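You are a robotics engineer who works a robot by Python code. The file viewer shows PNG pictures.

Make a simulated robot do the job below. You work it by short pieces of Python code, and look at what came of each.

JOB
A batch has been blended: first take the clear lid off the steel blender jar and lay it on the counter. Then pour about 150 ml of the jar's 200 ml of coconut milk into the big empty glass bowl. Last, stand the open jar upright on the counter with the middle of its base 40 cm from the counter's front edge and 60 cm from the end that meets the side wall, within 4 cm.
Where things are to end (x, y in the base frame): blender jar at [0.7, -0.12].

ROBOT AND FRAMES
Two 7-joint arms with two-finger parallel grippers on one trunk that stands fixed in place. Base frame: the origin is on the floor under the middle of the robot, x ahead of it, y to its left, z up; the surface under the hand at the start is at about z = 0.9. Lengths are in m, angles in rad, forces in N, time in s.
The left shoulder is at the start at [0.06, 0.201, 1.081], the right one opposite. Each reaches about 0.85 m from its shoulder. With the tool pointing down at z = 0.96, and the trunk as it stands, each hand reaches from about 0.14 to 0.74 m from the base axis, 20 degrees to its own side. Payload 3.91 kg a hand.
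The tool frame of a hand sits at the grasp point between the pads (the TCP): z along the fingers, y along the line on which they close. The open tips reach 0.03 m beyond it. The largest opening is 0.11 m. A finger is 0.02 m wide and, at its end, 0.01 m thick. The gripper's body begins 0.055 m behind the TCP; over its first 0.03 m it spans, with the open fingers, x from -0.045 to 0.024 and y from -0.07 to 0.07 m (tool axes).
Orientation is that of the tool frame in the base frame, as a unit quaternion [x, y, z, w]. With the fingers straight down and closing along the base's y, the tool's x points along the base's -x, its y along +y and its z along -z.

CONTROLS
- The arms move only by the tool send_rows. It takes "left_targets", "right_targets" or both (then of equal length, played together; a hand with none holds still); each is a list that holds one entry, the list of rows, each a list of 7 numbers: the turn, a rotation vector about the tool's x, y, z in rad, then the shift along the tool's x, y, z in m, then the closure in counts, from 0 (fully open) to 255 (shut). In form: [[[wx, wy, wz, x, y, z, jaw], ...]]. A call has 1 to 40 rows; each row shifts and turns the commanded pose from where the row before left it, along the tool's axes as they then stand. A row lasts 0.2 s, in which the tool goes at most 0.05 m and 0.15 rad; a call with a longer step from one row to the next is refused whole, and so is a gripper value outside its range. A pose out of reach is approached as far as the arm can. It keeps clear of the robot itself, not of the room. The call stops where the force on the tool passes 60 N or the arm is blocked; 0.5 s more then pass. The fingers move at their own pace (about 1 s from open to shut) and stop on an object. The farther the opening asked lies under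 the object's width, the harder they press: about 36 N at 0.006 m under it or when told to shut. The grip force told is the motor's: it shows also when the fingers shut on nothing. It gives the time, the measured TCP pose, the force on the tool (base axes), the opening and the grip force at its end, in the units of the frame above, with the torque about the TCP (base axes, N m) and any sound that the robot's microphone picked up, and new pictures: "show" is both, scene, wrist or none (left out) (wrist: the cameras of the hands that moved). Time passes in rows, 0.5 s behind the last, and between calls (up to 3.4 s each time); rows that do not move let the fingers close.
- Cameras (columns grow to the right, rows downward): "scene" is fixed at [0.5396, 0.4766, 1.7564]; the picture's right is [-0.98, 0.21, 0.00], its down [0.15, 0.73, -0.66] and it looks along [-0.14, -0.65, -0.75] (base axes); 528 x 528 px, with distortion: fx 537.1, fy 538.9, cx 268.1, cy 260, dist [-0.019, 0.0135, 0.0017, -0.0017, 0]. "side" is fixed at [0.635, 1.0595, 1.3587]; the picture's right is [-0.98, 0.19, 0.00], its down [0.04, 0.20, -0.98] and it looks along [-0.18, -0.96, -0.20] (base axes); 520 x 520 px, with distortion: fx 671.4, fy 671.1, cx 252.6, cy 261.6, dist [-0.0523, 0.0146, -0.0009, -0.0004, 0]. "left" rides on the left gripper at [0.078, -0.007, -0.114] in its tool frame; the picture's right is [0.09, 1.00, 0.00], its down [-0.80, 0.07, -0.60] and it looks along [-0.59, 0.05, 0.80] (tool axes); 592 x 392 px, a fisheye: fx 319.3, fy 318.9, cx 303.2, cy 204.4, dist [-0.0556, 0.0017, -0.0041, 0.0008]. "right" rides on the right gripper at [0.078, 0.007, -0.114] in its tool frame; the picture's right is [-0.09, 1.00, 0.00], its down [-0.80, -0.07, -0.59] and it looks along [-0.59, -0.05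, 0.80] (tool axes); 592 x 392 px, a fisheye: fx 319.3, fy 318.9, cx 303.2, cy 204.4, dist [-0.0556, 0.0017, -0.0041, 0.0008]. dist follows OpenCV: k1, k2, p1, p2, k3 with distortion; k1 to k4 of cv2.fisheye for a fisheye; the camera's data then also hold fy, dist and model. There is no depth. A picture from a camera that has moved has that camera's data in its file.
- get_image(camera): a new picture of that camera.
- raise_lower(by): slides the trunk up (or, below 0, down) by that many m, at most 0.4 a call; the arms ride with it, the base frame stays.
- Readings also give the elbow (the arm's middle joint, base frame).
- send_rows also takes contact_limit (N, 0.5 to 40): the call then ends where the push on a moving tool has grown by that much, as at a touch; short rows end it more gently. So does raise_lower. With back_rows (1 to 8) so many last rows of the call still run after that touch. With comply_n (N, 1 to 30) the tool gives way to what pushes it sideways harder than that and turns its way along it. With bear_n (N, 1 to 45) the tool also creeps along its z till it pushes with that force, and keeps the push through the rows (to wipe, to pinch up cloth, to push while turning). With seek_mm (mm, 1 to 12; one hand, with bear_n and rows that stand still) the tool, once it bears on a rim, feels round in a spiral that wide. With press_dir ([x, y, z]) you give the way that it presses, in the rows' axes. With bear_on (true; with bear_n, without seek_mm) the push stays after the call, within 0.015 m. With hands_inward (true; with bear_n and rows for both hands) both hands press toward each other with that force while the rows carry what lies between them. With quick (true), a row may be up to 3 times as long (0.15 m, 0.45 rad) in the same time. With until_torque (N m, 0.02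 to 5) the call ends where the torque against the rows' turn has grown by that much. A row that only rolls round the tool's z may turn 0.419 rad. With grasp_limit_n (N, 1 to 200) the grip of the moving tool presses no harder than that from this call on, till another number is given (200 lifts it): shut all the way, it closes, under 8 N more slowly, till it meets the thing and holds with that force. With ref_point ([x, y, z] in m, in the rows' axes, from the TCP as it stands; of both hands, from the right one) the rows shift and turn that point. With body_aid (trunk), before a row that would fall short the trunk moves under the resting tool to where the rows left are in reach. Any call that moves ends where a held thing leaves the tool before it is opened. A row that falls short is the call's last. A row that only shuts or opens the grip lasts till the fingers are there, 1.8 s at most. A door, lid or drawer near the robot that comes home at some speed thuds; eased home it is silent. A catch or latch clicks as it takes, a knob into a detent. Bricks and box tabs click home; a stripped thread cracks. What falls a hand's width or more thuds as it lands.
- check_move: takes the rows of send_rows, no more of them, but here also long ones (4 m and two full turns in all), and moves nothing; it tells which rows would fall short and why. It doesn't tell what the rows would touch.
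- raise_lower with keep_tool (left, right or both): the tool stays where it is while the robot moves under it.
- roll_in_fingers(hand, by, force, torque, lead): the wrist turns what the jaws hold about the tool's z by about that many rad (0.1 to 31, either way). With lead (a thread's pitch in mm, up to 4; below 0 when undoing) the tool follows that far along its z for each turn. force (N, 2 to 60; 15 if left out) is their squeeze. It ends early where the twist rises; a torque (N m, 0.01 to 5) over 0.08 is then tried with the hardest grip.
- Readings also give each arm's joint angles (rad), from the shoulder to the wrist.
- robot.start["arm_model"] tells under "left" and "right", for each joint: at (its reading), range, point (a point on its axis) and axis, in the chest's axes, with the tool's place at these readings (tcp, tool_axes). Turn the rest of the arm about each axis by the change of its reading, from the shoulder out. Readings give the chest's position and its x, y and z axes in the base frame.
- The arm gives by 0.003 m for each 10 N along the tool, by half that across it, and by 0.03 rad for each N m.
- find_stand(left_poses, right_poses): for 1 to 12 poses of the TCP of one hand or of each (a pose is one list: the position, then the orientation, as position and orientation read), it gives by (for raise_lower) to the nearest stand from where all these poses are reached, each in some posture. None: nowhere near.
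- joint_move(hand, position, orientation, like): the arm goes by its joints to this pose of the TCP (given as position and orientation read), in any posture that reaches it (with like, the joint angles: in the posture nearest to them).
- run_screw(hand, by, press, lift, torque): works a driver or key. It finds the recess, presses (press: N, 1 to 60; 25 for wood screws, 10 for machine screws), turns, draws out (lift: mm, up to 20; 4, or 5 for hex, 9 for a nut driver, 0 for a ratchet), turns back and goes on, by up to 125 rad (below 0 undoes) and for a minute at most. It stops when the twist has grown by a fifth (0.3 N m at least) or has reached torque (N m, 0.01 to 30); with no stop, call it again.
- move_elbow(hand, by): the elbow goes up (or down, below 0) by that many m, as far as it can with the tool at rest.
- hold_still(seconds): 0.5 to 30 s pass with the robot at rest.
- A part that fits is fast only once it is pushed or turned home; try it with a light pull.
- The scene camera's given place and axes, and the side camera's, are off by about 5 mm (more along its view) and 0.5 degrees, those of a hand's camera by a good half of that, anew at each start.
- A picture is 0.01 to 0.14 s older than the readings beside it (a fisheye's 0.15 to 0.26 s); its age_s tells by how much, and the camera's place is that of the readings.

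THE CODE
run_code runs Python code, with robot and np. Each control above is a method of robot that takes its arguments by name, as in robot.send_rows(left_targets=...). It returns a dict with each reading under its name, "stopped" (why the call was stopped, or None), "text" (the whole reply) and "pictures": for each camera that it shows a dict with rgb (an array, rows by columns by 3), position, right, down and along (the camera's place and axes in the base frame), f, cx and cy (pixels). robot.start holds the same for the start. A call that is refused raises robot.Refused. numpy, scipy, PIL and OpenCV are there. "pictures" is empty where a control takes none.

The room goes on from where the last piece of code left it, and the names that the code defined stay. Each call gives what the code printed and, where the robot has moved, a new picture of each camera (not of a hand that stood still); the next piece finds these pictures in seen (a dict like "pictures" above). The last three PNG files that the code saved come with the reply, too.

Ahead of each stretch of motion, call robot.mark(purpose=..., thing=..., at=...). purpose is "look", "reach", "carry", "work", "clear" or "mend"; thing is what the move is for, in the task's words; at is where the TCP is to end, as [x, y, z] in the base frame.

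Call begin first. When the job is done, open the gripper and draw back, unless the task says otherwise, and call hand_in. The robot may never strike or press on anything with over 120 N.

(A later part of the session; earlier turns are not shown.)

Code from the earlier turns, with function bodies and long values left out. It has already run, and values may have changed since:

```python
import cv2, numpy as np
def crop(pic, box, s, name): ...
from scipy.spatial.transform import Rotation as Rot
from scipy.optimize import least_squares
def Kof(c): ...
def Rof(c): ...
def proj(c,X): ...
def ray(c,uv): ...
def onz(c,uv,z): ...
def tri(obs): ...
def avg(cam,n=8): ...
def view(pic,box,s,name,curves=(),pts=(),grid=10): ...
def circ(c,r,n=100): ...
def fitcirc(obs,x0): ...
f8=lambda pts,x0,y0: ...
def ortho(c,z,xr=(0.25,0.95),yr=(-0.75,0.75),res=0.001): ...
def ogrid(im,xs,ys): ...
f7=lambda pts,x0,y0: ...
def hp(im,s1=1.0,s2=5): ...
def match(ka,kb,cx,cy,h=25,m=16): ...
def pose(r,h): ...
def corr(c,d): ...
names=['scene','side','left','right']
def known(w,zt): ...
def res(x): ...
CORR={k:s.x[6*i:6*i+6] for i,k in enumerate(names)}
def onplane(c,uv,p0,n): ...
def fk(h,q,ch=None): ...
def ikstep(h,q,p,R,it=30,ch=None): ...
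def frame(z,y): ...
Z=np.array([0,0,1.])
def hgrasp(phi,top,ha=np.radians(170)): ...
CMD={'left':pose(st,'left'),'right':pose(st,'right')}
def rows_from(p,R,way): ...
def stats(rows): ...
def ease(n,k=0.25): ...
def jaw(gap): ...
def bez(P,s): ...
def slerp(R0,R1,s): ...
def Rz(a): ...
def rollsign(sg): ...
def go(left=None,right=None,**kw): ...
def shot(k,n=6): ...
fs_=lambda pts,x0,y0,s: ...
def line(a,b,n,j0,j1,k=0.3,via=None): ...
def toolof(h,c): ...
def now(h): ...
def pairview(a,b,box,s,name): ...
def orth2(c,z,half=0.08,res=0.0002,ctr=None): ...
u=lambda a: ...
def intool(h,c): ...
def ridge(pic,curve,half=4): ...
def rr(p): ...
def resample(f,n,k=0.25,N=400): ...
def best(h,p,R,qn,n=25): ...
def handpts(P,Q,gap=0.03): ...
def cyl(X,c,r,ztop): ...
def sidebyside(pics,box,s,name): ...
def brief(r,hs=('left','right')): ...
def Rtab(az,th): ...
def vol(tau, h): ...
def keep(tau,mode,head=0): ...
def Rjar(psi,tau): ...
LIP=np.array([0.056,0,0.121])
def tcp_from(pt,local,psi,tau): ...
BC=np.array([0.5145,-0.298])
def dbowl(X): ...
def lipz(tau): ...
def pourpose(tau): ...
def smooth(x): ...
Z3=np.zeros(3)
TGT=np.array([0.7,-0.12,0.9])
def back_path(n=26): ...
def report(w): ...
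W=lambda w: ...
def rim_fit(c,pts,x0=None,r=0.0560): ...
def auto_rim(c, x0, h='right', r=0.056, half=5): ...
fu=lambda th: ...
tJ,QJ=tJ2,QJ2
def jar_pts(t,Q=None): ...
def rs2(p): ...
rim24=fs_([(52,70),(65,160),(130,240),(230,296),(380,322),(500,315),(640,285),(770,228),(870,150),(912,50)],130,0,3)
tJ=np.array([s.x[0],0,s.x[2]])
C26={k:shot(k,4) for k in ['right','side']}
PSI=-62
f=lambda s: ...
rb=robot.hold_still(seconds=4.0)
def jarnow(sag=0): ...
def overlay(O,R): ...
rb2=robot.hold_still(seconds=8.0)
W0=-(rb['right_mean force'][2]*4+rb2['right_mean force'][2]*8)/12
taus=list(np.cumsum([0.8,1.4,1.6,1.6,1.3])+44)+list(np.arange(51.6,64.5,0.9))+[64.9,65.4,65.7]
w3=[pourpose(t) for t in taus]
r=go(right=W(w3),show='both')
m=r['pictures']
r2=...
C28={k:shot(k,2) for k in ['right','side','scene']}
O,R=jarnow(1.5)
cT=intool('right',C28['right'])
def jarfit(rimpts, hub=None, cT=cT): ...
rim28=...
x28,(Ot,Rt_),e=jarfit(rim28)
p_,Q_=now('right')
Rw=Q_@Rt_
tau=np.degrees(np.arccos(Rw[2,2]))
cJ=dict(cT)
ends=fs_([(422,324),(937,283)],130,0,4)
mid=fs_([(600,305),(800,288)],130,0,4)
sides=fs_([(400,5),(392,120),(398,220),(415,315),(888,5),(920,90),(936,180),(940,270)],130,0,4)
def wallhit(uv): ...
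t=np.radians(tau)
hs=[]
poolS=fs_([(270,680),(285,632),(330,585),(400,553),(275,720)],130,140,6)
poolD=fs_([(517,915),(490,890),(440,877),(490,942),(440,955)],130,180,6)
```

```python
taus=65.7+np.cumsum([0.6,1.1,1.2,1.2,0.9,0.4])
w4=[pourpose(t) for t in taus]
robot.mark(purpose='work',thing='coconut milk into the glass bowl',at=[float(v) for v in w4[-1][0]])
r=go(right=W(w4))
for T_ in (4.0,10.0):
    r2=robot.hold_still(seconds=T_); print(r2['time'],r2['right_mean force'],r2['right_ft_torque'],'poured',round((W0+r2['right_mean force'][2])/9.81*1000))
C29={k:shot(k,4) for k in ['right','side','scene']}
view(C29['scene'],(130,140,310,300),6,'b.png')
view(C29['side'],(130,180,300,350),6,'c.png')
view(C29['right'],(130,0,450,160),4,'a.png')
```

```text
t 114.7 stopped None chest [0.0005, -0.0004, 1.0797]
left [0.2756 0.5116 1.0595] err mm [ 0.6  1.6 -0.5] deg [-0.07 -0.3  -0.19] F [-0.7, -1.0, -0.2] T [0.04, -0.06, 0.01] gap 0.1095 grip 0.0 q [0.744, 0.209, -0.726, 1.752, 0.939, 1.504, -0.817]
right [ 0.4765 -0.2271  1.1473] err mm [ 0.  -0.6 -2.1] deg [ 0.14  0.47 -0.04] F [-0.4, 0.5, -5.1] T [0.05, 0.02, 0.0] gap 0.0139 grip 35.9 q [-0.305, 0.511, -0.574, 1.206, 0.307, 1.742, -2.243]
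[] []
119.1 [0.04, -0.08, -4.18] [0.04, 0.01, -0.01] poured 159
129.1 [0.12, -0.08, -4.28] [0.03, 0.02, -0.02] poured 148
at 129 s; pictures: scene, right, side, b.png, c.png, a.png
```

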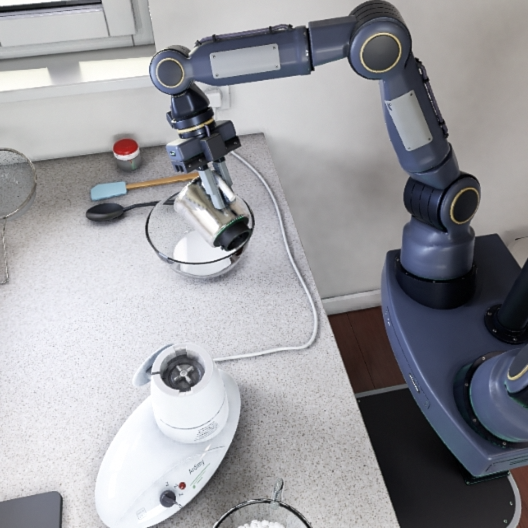

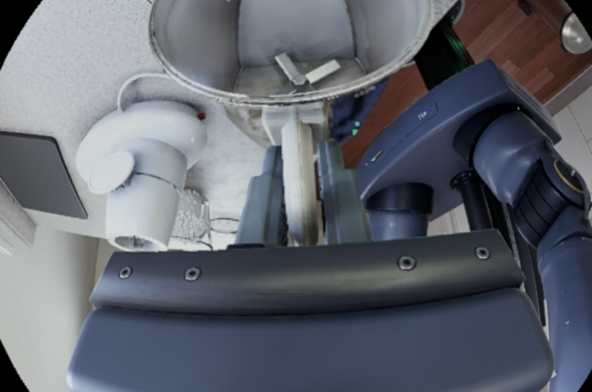

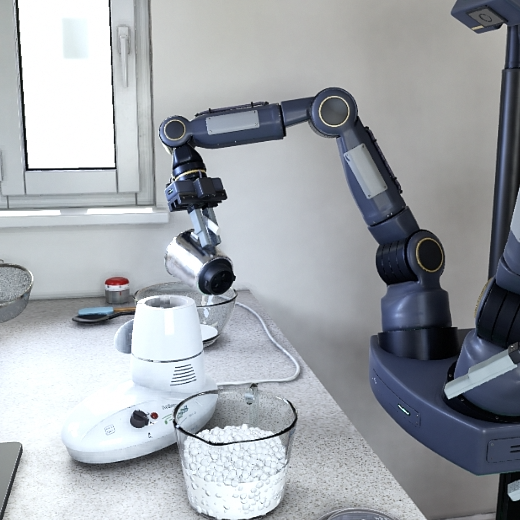

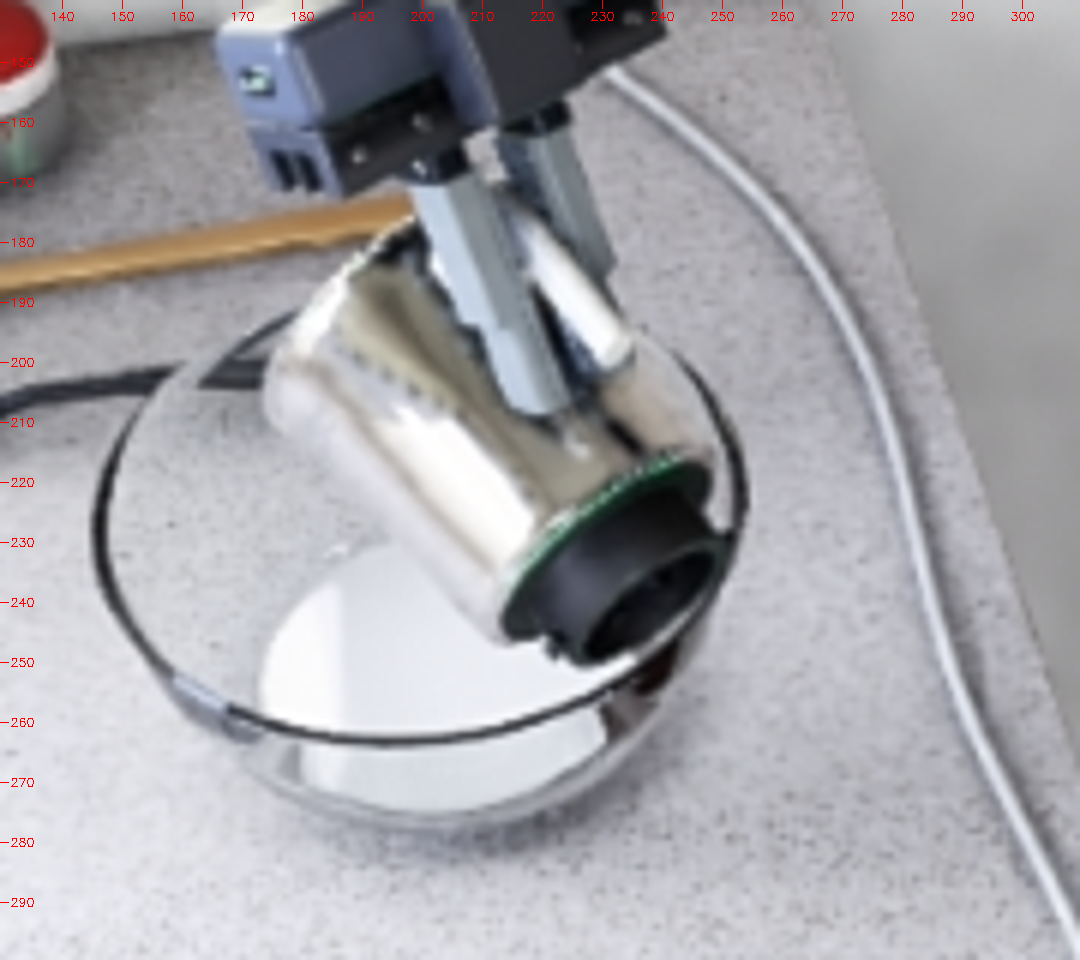

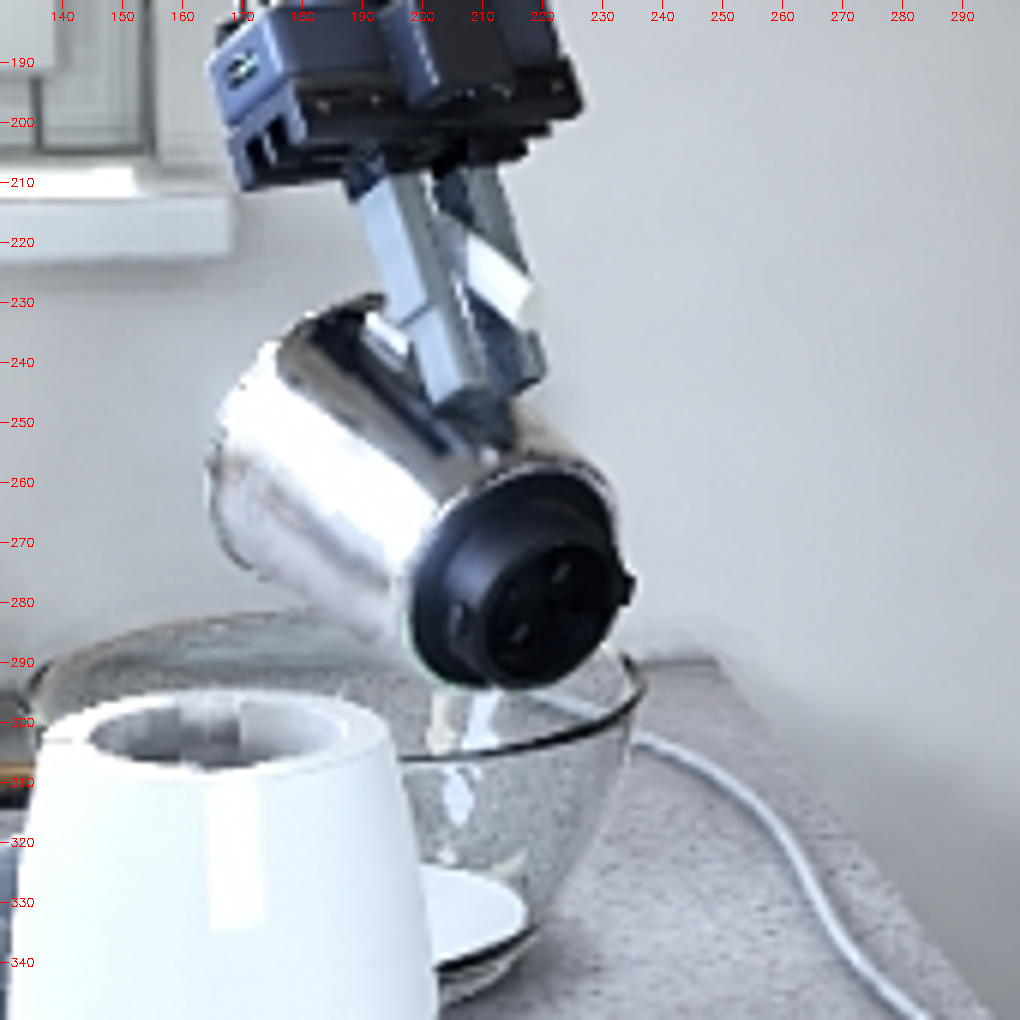

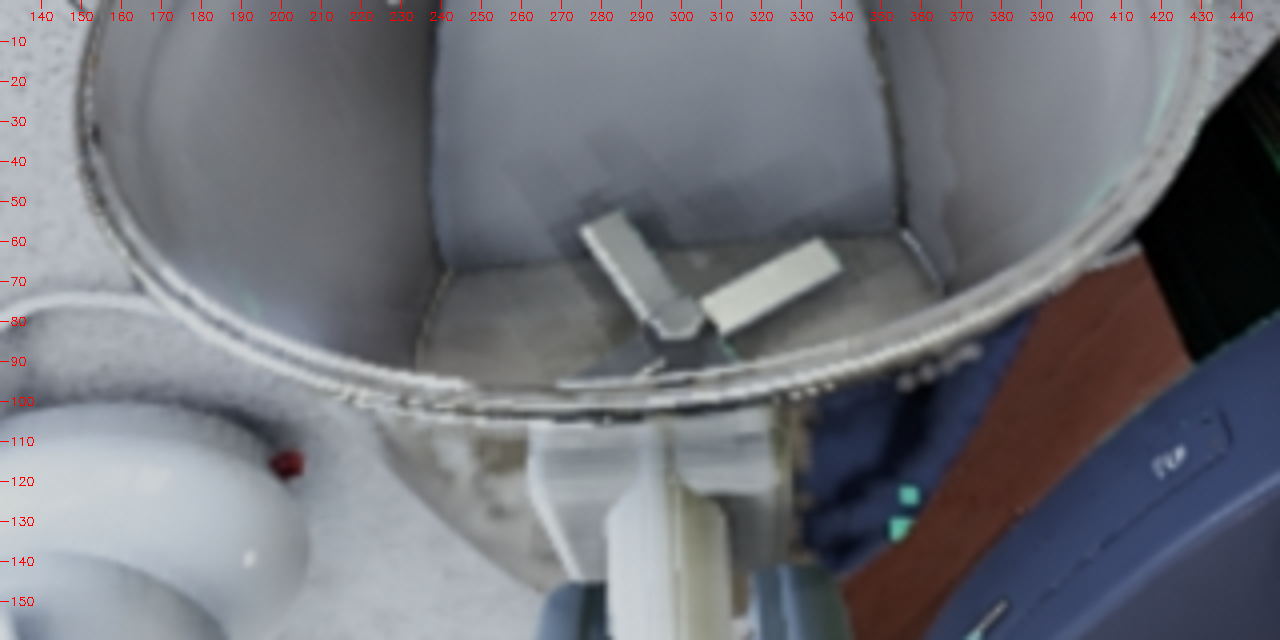

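```python
p_,Q_=now('right'); Rw=Q_@Rt_; tau=np.degrees(np.arccos(Rw[2,2]))+0.6; t=np.radians(tau); print('tilt',tau.round(2))
mid=fs_([(520,264),(780,238)],130,0,4); sides=fs_([(442,5),(433,100),(432,180),(446,260),(870,5),(885,90),(900,180),(902,225)],130,0,4)
vs=[vol(tau,(lambda P:(P[2]+0.9)*np.cos(t)-P[0]*np.sin(t))(wallhit(uv))) for uv in sides]; print(np.round(vs),np.mean(vs).round())
for zb in (0.023,0.025):
    f0=onz(cJ,mid,zb)[:,0].mean(); print('by bottom edge',zb,f0.round(4),round(vol(tau,(zb+0.9)*np.cos(t)-f0*np.sin(t))))
print('model',[round(keep(tau,m_,h)) for m_,h in (('rim',0),('crest',0),('crest',0.002))])
tb=71.1-np.cumsum([1.5,3,4.5,5.5,6,6.6]); print(tb)
wb=[pourpose(x) for x in tb]
PSF=-14; TA0=44; Oe=pourpose(TA0)[2]
def back_path(n=26):
    out=[]; ctrl=[Oe,Oe+np.array([0.04,0.04,0.015]),[0.60,-0.13,1.05],[0.70,-0.12,1.04],TGT+Z*0.06,TGT+Z*0.012]; f=lambda s:bez(ctrl,s)
    for e_,s in zip(ease(n,0.3),resample(f,n,0.3)):
        out.append(tcp_from(f(s),Z3,PSI+(PSF-PSI)*smooth(e_/0.8),-0.8+(TA0+0.8)*(1-np.clip(e_/0.7,0,1))**1.6))
    return out
w5=back_path(); report(wb[::2]+w5[1::2]+[tcp_from(TGT,Z3,PSF,-0.8)])
rr_=rows_from(*CMD['right'],W(wb+w5)); print(stats(rr_))
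print(robot.check_move(right_targets=[rows_from(*CMD['right'],W(wb+w5+[tcp_from(TGT-Z*0.003,Z3,PSF,-0.8)]))])['text'])
q=np.array(r2['right_joint angles'])
for i,(P,Q,_,_) in enumerate(wb+w5):
    q,e=ikstep('right',q,P,Q)
    if i%4==3: print(i,q.round(2),fk('right',q)[2][[3,5]].round(2).tolist())
```

```text
tilt 72.06
[48. 51. 57. 58. 43. 35. 34. 33.] 45.0
by bottom edge 0.023 0.0204 51
by bottom edge 0.025 0.0191 62
model [39, 45, 56]
[69.6 66.6 62.1 56.6 50.6 44. ]
[ 0.456 -0.188  1.054] tilt 69.6 jar: tower 0.206 bowl 0.020 | hand: tower 0.241 bowl 0.111 wrist [ 0.52 -0.31  1.33]
[ 0.456 -0.188  1.052] tilt 62.1 jar: tower 0.206 bowl 0.019 | hand: tower 0.227 bowl 0.113 wrist [ 0.5  -0.27  1.35]
[ 0.458 -0.191  1.049] tilt 50.6 jar: tower 0.207 bowl 0.018 | hand: tower 0.206 bowl 0.114 wrist [ 0.47 -0.22  1.36]
[ 0.466 -0.189  1.047] tilt 41.3 jar: tower 0.201 bowl 0.021 | hand: tower 0.183 bowl 0.114 wrist [ 0.46 -0.18  1.36]
[ 0.48 -0.18  1.05] tilt 36.5 jar: tower 0.189 bowl 0.024 | hand: tower 0.163 bowl 0.117 wrist [ 0.46 -0.14  1.36]
[ 0.501 -0.169  1.051] tilt 29.9 jar: tower 0.173 bowl 0.029 | hand: tower 0.138 bowl 0.120 wrist [ 0.46 -0.1   1.35]
[ 0.53  -0.157  1.051] tilt 21.9 jar: tower 0.152 bowl 0.035 | hand: tower 0.109 bowl 0.121 wrist [ 0.46 -0.07  1.34]
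[ 0.563 -0.147  1.048] tilt 14.3 jar: tower 0.135 bowl 0.043 | hand: tower 0.084 bowl 0.117 wrist [ 0.45 -0.04  1.32]
[ 0.596 -0.138  1.041] tilt  7.9 jar: tower 0.116 bowl 0.054 | hand: tower 0.064 bowl 0.110 wrist [ 0.44 -0.04  1.29]
[ 0.628 -0.131  1.031] tilt  2.9 jar: tower 0.102 bowl 0.069 | hand: tower 0.052 bowl 0.102 wrist [ 0.44 -0.05  1.26]
[ 0.658 -0.126  1.014] tilt  0.2 jar: tower 0.094 bowl 0.080 | hand: tower 0.049 bowl 0.097 wrist [ 0.45 -0.06  1.23]
[ 0.682 -0.122  0.99 ] tilt  0.8 jar: tower 0.092 bowl 0.090 | hand: tower 0.048 bowl 0.072 wrist [ 0.47 -0.07  1.21]
[ 0.695 -0.121  0.961] tilt  0.8 jar: tower 0.088 bowl 0.098 | hand: tower 0.044 bowl 0.052 wrist [ 0.48 -0.07  1.18]
[ 0.699 -0.12   0.937] tilt  0.8 jar: tower 0.086 bowl 0.100 | hand: tower 0.043 bowl 0.042 wrist [ 0.49 -0.07  1.16]
[ 0.7   -0.12   0.921] tilt  0.8 jar: tower 0.086 bowl 0.099 | hand: tower 0.030 bowl 0.041 wrist [ 0.49 -0.07  1.14]
[ 0.7   -0.12   0.912] tilt  0.8 jar: tower 0.086 bowl 0.096 | hand: tower 0.023 bowl 0.042 wrist [ 0.49 -0.07  1.13]
[ 0.7  -0.12  0.9 ] tilt  0.8 jar: tower 0.086 bowl 0.093 | hand: tower 0.017 bowl 0.043 wrist [ 0.49 -0.07  1.12]
(32, np.float64(0.115), np.float64(0.0169))
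every row is in reach
3 [-0.54  0.42 -0.62  1.35  0.09  1.55 -2.1 ] [[0.18, -0.24, 1.4], [0.49, -0.25, 1.35]]
7 [-0.75  0.39 -0.64  1.46 -0.14  1.4  -1.9 ] [[0.16, -0.23, 1.4], [0.46, -0.18, 1.36]]
11 [-0.86  0.49 -0.64  1.43 -0.28  1.34 -1.81] [[0.16, -0.19, 1.4], [0.46, -0.1, 1.35]]
15 [-0.95  0.6  -0.64  1.47 -0.48  1.13 -1.84] [[0.17, -0.15, 1.4], [0.45, -0.04, 1.32]]
19 [-0.94  0.63 -0.65  1.6  -0.69  0.75 -1.91] [[0.18, -0.14, 1.39], [0.44, -0.05, 1.26]]
23 [-0.82  0.73 -0.63  1.62 -0.77  0.45 -1.97] [[0.21, -0.13, 1.37], [0.47, -0.07, 1.21]]
27 [-0.78  0.87 -0.67  1.6  -0.78  0.33 -1.89] [[0.24, -0.1, 1.35], [0.49, -0.07, 1.16]]
31 [-0.79  0.94 -0.71  1.61 -0.79  0.26 -1.83] [[0.25, -0.09, 1.33], [0.49, -0.07, 1.13]]
at 129 s; pictures: scene, side
```

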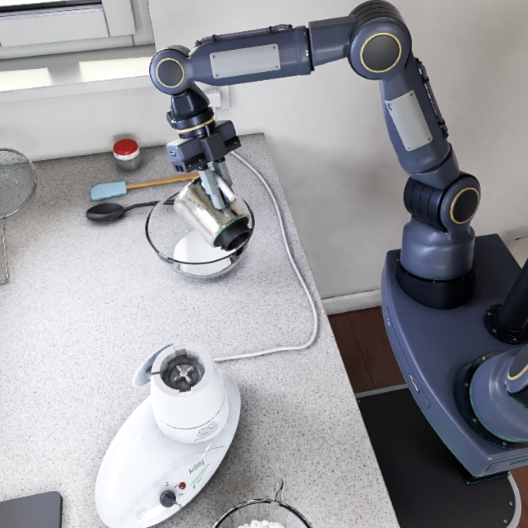

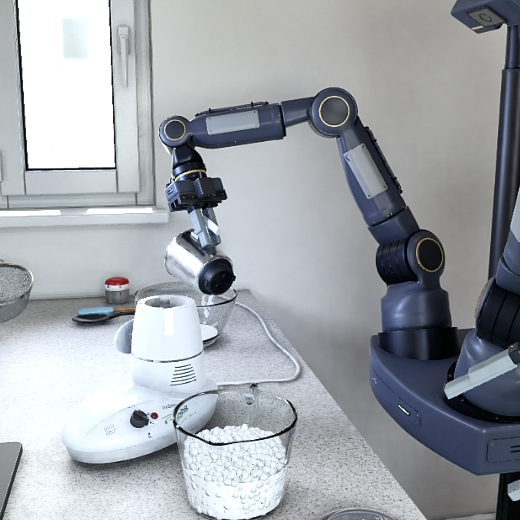

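```python
PSF=-10; w5=back_path(); report([w5[-7],w5[-4],w5[-1],tcp_from(TGT,Z3,PSF,-0.8)])
ck=robot.check_move(right_targets=[rows_from(*CMD['right'],W(wb+w5+[tcp_from(TGT-Z*0.003,Z3,PSF,-0.8)]))])['text']; print(ck)
if 'every row' in ck:
    robot.mark(purpose='carry',thing='blender jar',at=[float(v) for v in tcp_from(TGT,Z3,PSF,-0.8)[0]])
    r=go(right=W(wb+w5)+W([w5[-1]])*2)
    C30={k:shot(k,4) for k in ['right','side','scene']}
    O,R=jarnow(0.8); print('foot',O.round(4),'tilt',np.degrees(np.arccos(min(1,R[2,2]))).round(2))
    view(C30['scene'],(60,180,280,380),5,'b.png',overlay(O,R))
    pairview(C26['right'],C30['right'],(130,0,450,160),3,'a.png')
```

```text
[ 0.695 -0.121  0.961] tilt  0.8 jar: tower 0.088 bowl 0.098 | hand: tower 0.055 bowl 0.044 wrist [ 0.48 -0.08  1.18]
[ 0.7   -0.12   0.928] tilt  0.8 jar: tower 0.086 bowl 0.100 | hand: tower 0.042 bowl 0.030 wrist [ 0.49 -0.08  1.15]
[ 0.7   -0.12   0.912] tilt  0.8 jar: tower 0.086 bowl 0.096 | hand: tower 0.031 bowl 0.032 wrist [ 0.49 -0.08  1.13]
[ 0.7  -0.12  0.9 ] tilt  0.8 jar: tower 0.086 bowl 0.093 | hand: tower 0.026 bowl 0.031 wrist [ 0.49 -0.08  1.12]
every row is in reach
t 136.8 stopped None chest [0.0028, 0.0011, 1.0808]
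left [0.2756 0.5121 1.0592] err mm [ 0.6  2.1 -0.8] deg [-0.07 -0.3  -0.19] F [-0.4, 0.5, -0.2] T [-0.02, -0.01, 0.04] gap 0.1095 grip 0.0 q [0.744, 0.211, -0.726, 1.754, 0.941, 1.503, -0.82]
right [ 0.6256 -0.107   0.9806] err mm [ 0.4 -0.2 -2.1] deg [-0.08  0.31 -0.19] F [1.0, -1.0, -4.3] T [0.09, 0.28, 0.0] gap 0.0139 grip 36.1 q [-0.752, 0.904, -0.686, 1.641, -0.846, 0.201, -1.866]
[] [('left_mean force', [0.3, -0.19, 0.06]), ('right_mean force', [-0.08, -0.22, -4.49])]
foot [ 0.6982 -0.1219  0.9084] tilt 0.51
at 137 s; pictures: scene, right, side, b.png, a.png
```

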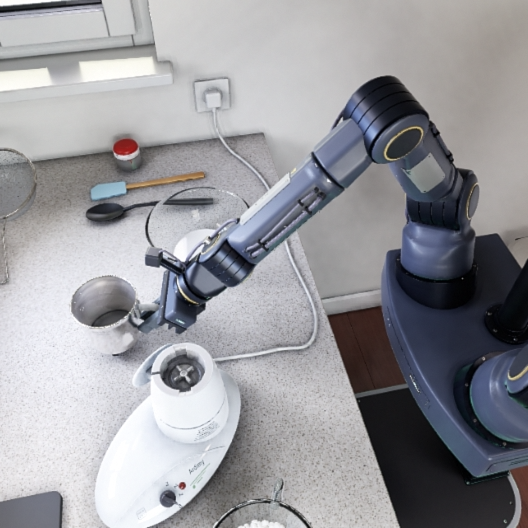

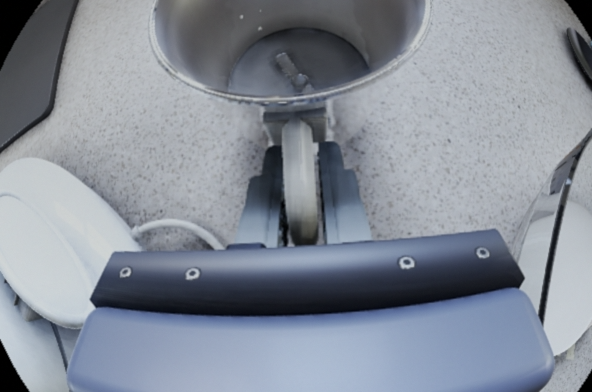

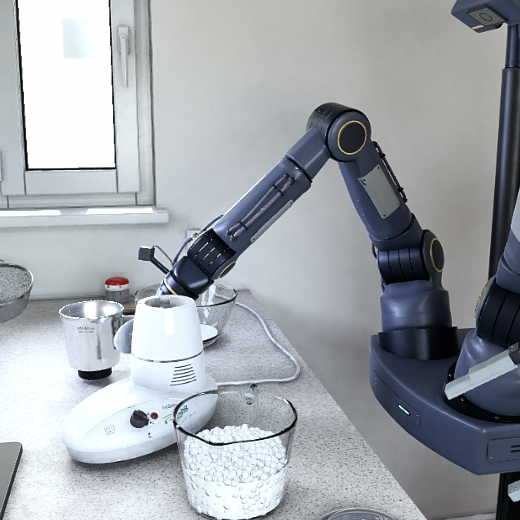

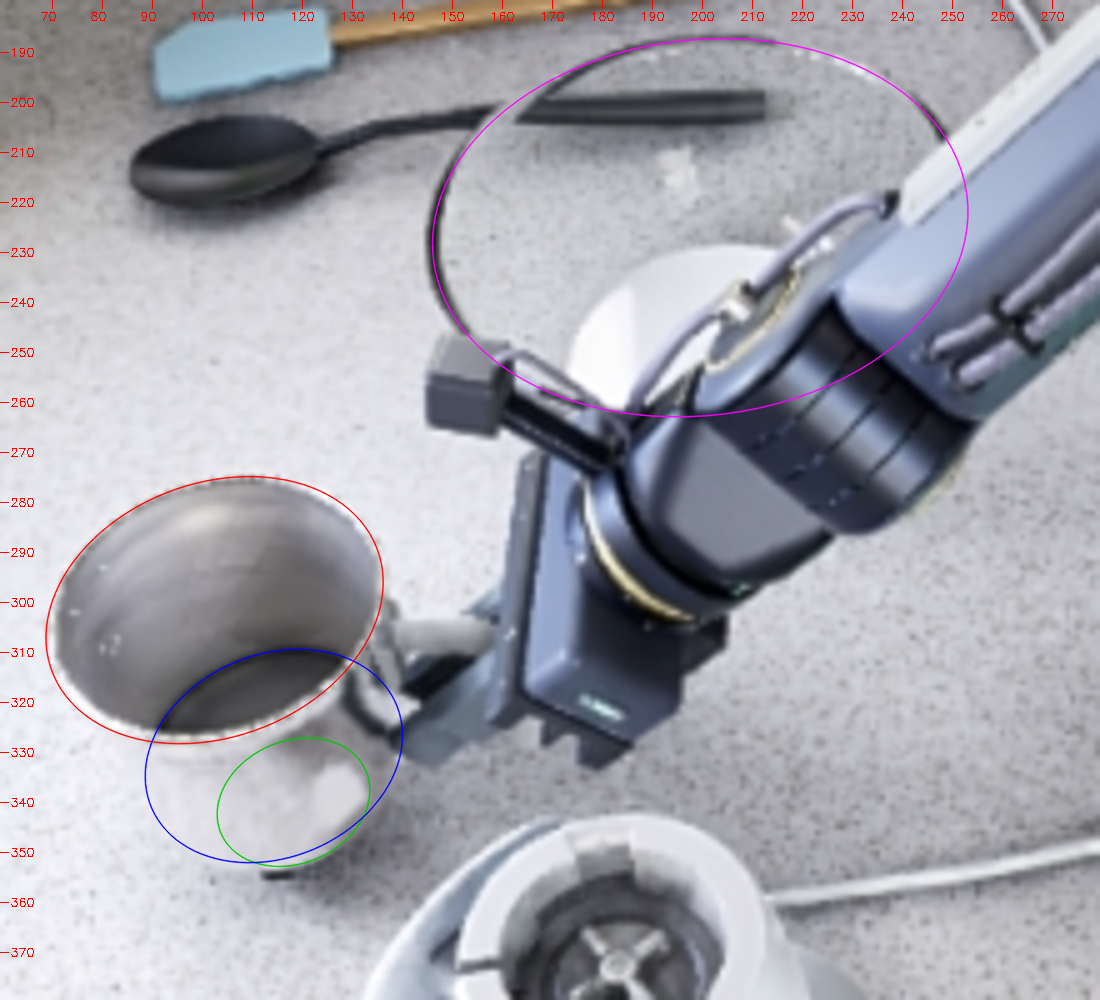

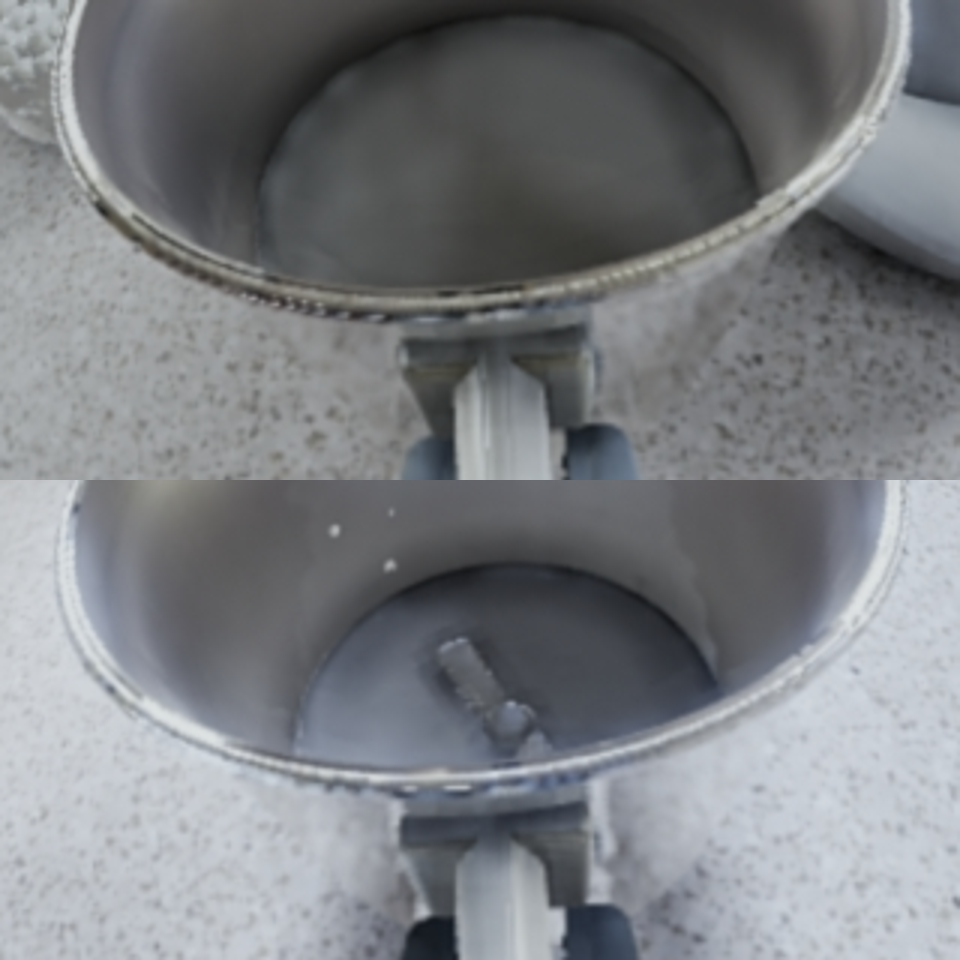

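```python
p0,Q0=CMD['right']
robot.mark(purpose='carry',thing='blender jar',at=[0.626,-0.106,0.971])
dz=np.cumsum([0.003,0.0025,0.002,0.0015]+[0.001]*7)
r=go(right=[(p0-Z*d+np.array([0.0015,0.001,0])*min(1,(i+1)/3),Q0,255) for i,d in enumerate(dz)],contact_limit=4)
O,R=jarnow(0.8); print('foot',O.round(4),'tilt',np.degrees(np.arccos(min(1,R[2,2]))).round(2))
view(shot('side',4),(40,280,160,400),8,'c.png')
```

```text
t 138.9 stopped stopped in row 8 (right hand): the force on the tool changed by as much as was asked; the commanded pose now lies on the row's line, as far along as the tool got chest [0.0026, 0.0012, 1.0808]
left [0.2756 0.5121 1.0591] err mm [ 0.6  2.1 -0.9] deg [-0.07 -0.3  -0.19] F [0.8, -0.9, -0.7] T [0.03, 0.01, 0.0] gap 0.1095 grip 0.1 q [0.744, 0.211, -0.726, 1.754, 0.941, 1.503, -0.819]
right [ 0.6256 -0.1063  0.9714] err mm [0. 0. 0.] deg [0. 0. 0.] F [0.0, 0.3, -3.0] T [0.07, 0.2, -0.02] gap 0.0139 grip 35.9 q [-0.759, 0.935, -0.705, 1.641, -0.848, 0.173, -1.84]
[] []
foot [ 0.6994 -0.1195  0.8978] tilt 0.43
at 139 s; pictures: scene, right, side, c.png
```

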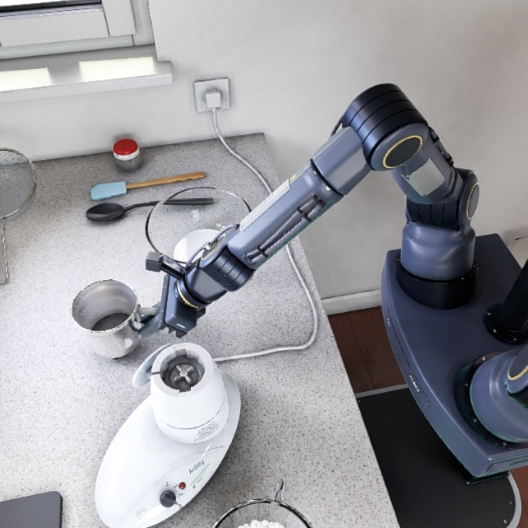

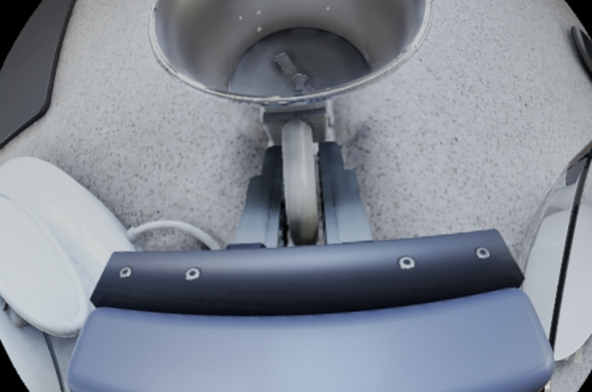

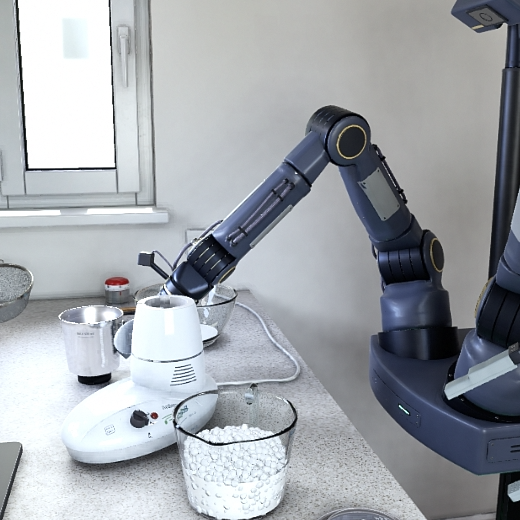

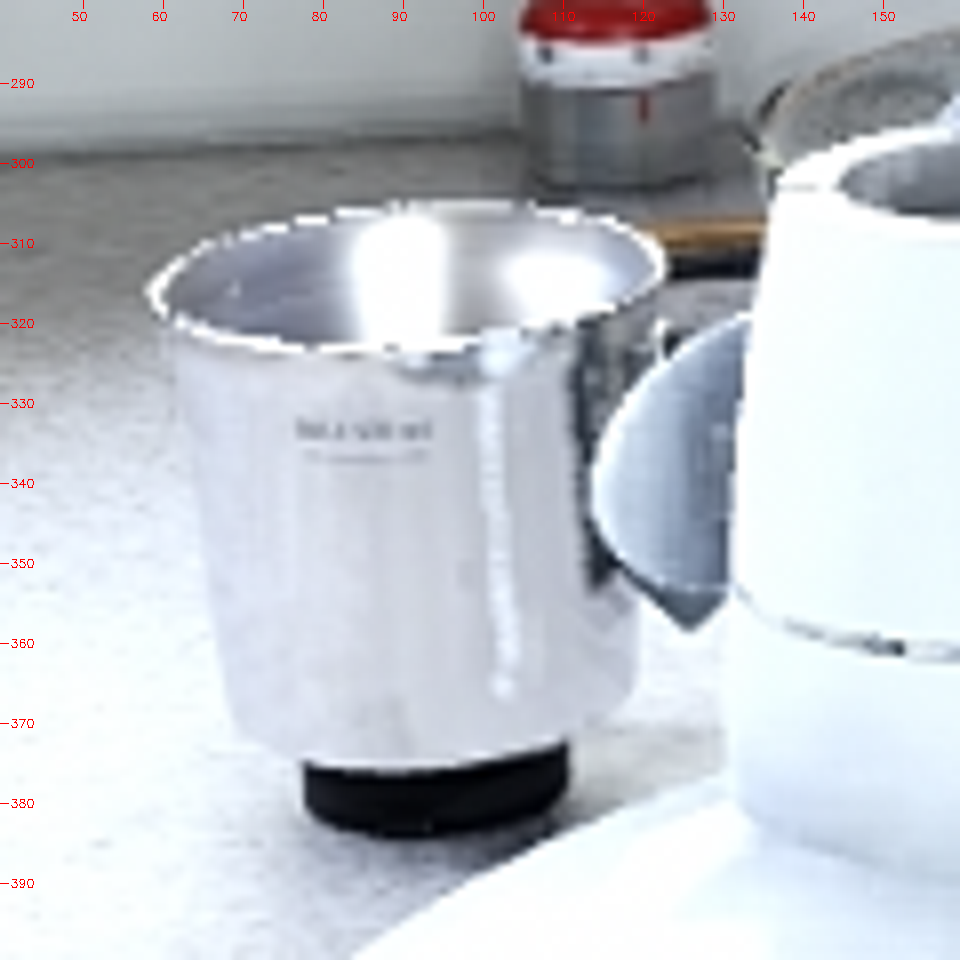

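```python
p0,Q0=CMD['right']; p1=p0-Z*0.001; pe=np.array([0.47,-0.105,1.17])
wR=[(p1,Q0,255),(p1,Q0,jaw(0.04)),(p1,Q0,jaw(0.04)),(p1,Q0,jaw(0.04))]
for s_ in ease(13,0.3):
    wR.append((bez([p1,p1-Q0[:,2]*0.12,pe],s_),Q0@Rot.from_rotvec([0,-np.radians(12)*smooth((s_-0.4)/0.6),0]).as_matrix(),jaw(0.04) if s_<0.6 else 0))
print(wR[-1][1][:,2].round(2),stats(rows_from(p0,Q0,wR)))
ck=robot.check_move(right_targets=[rows_from(p0,Q0,wR)])['text']; print(ck)
if 'every row' in ck:
    robot.mark(purpose='clear',thing='blender jar',at=[float(v) for v in pe])
    r=go(right=wR)
    C31={k:shot(k,5) for k in names}
    view(C31['scene'],(40,160,340,400),4,'b.png',[circ([0.7,-0.12,1.021],0.056),circ([*BC,1.005],0.1056)])
    view(C31['side'],(30,260,270,400),5,'c.png',[circ([0.7,-0.12,1.021],0.056),circ([0.7,-0.12,0.9],0.028)])
    view(C31['right'],(0,0,592,260),2,'a.png',grid=50)
```

```text
[ 0.52 -0.09 -0.85] (17, np.float64(0.053), np.float64(0.0268))
every row is in reach
t 143.1 stopped None chest [0.0002, 0.0005, 1.0814]
left [0.2755 0.5121 1.0593] err mm [ 0.5  2.1 -0.7] deg [-0.07 -0.3  -0.19] F [0.2, -0.9, -0.1] T [0.0, 0.03, -0.01] gap 0.1095 grip 0.1 q [0.744, 0.213, -0.724, 1.752, 0.941, 1.503, -0.819]
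right [ 0.4728 -0.1054  1.1703] err mm [ 2.8 -0.4  0.3] deg [ 0.17 -0.11 -0.07] F [0.3, -0.2, 0.8] T [0.02, 0.0, 0.01] gap 0.1097 grip 0.0 q [-0.981, 0.246, -0.487, 1.744, -0.634, 0.967, -2.227]
[] []
at 143 s; pictures: scene, right, side, b.png, c.png, a.png
```

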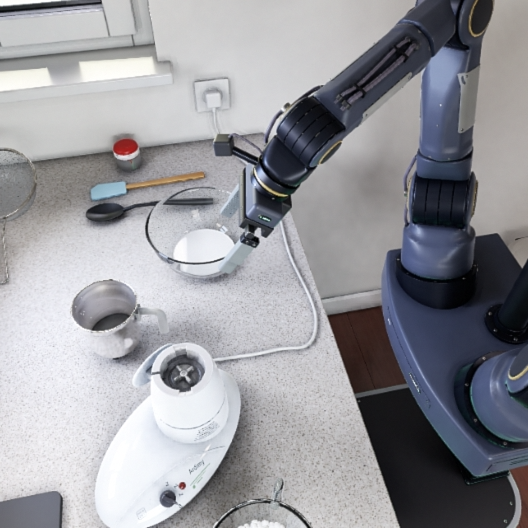

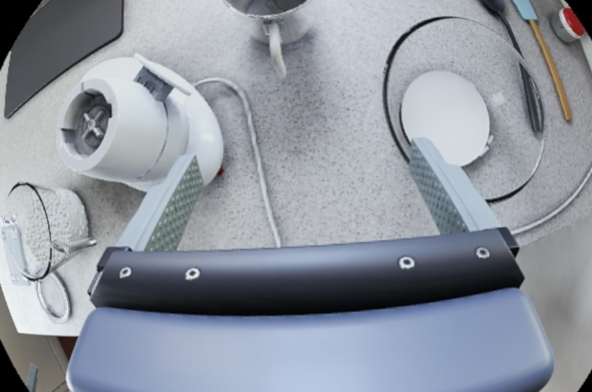

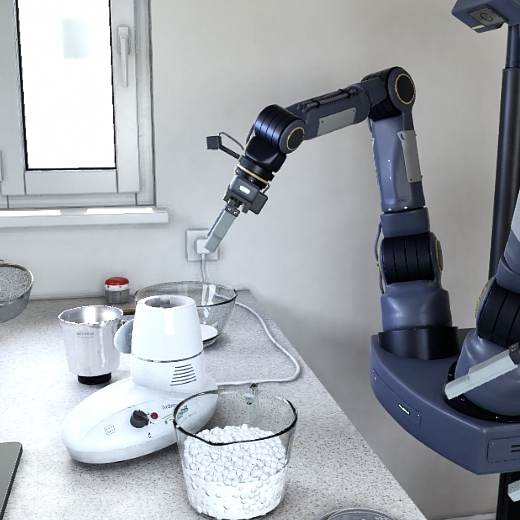

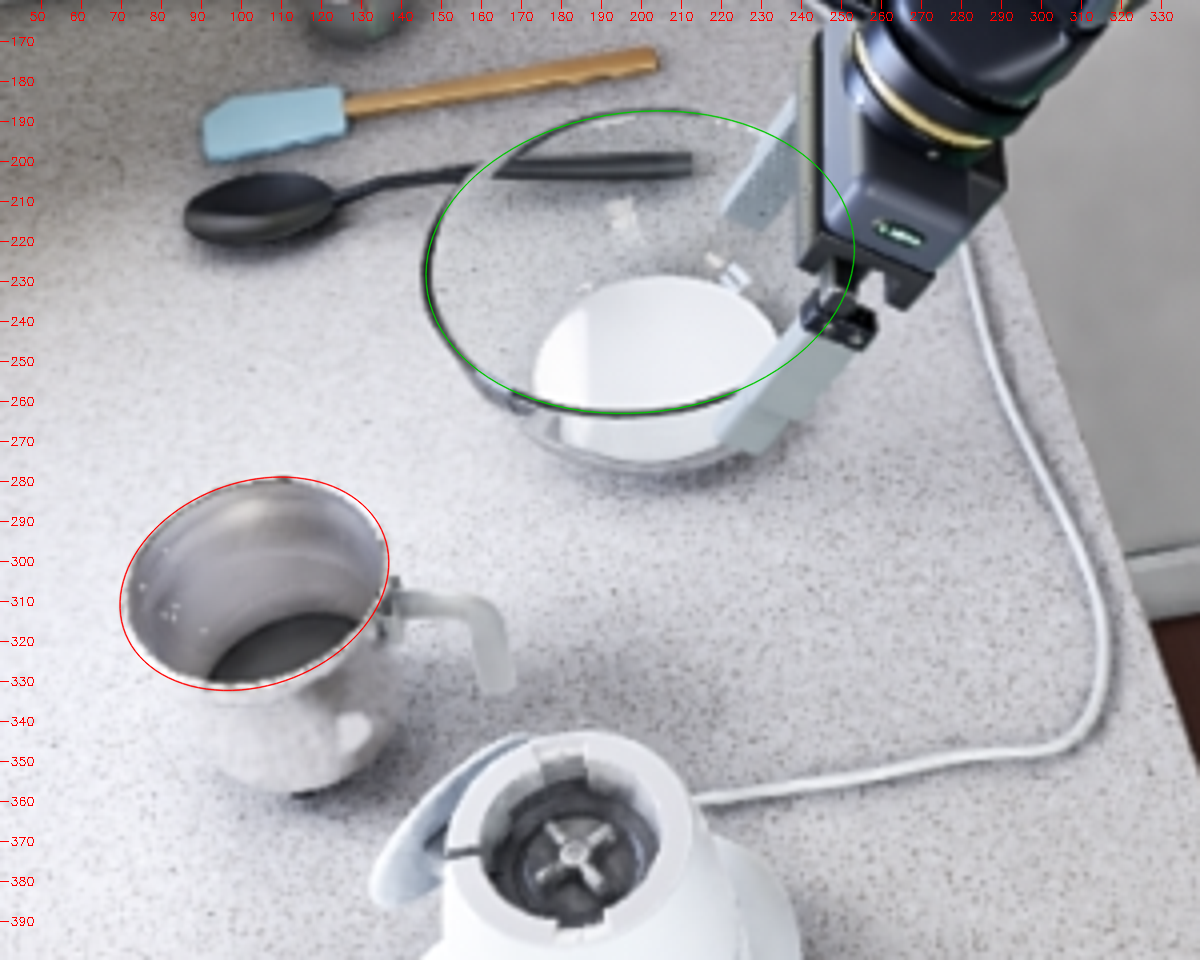

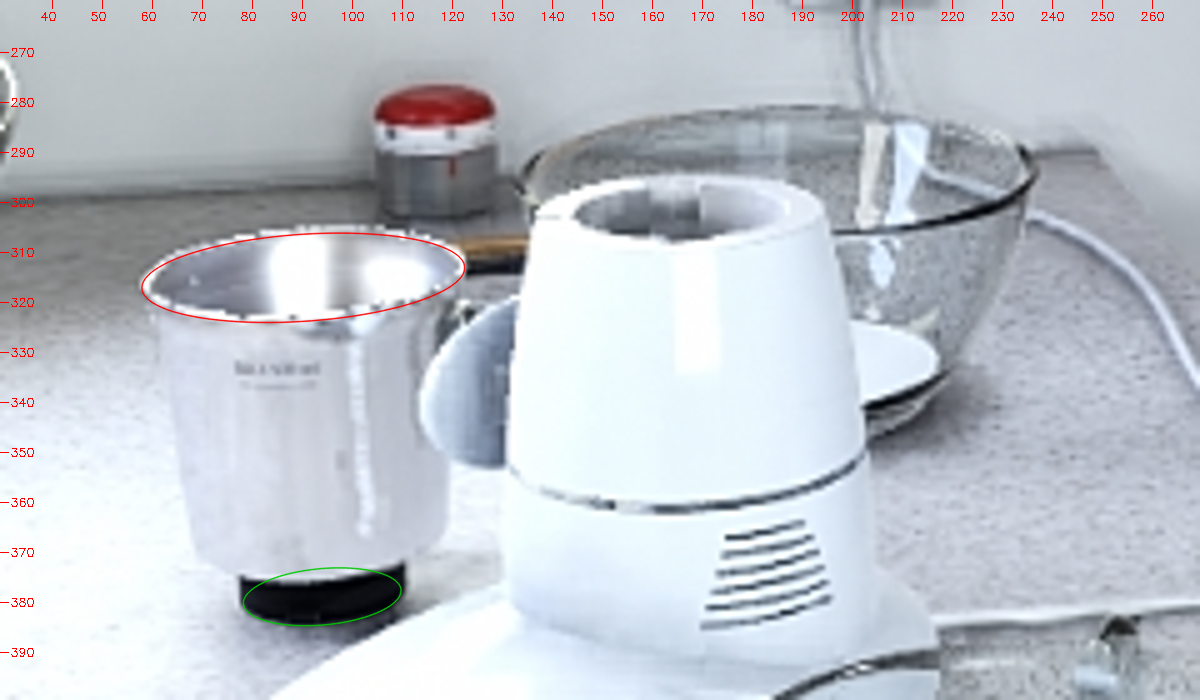

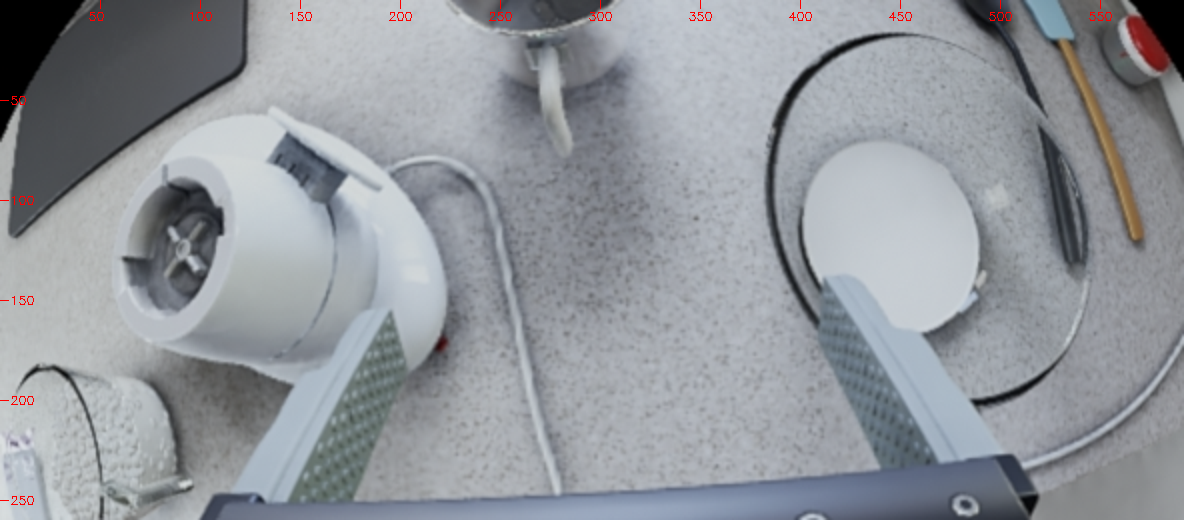

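Request:
hand_in()

```text
Handed in.
```

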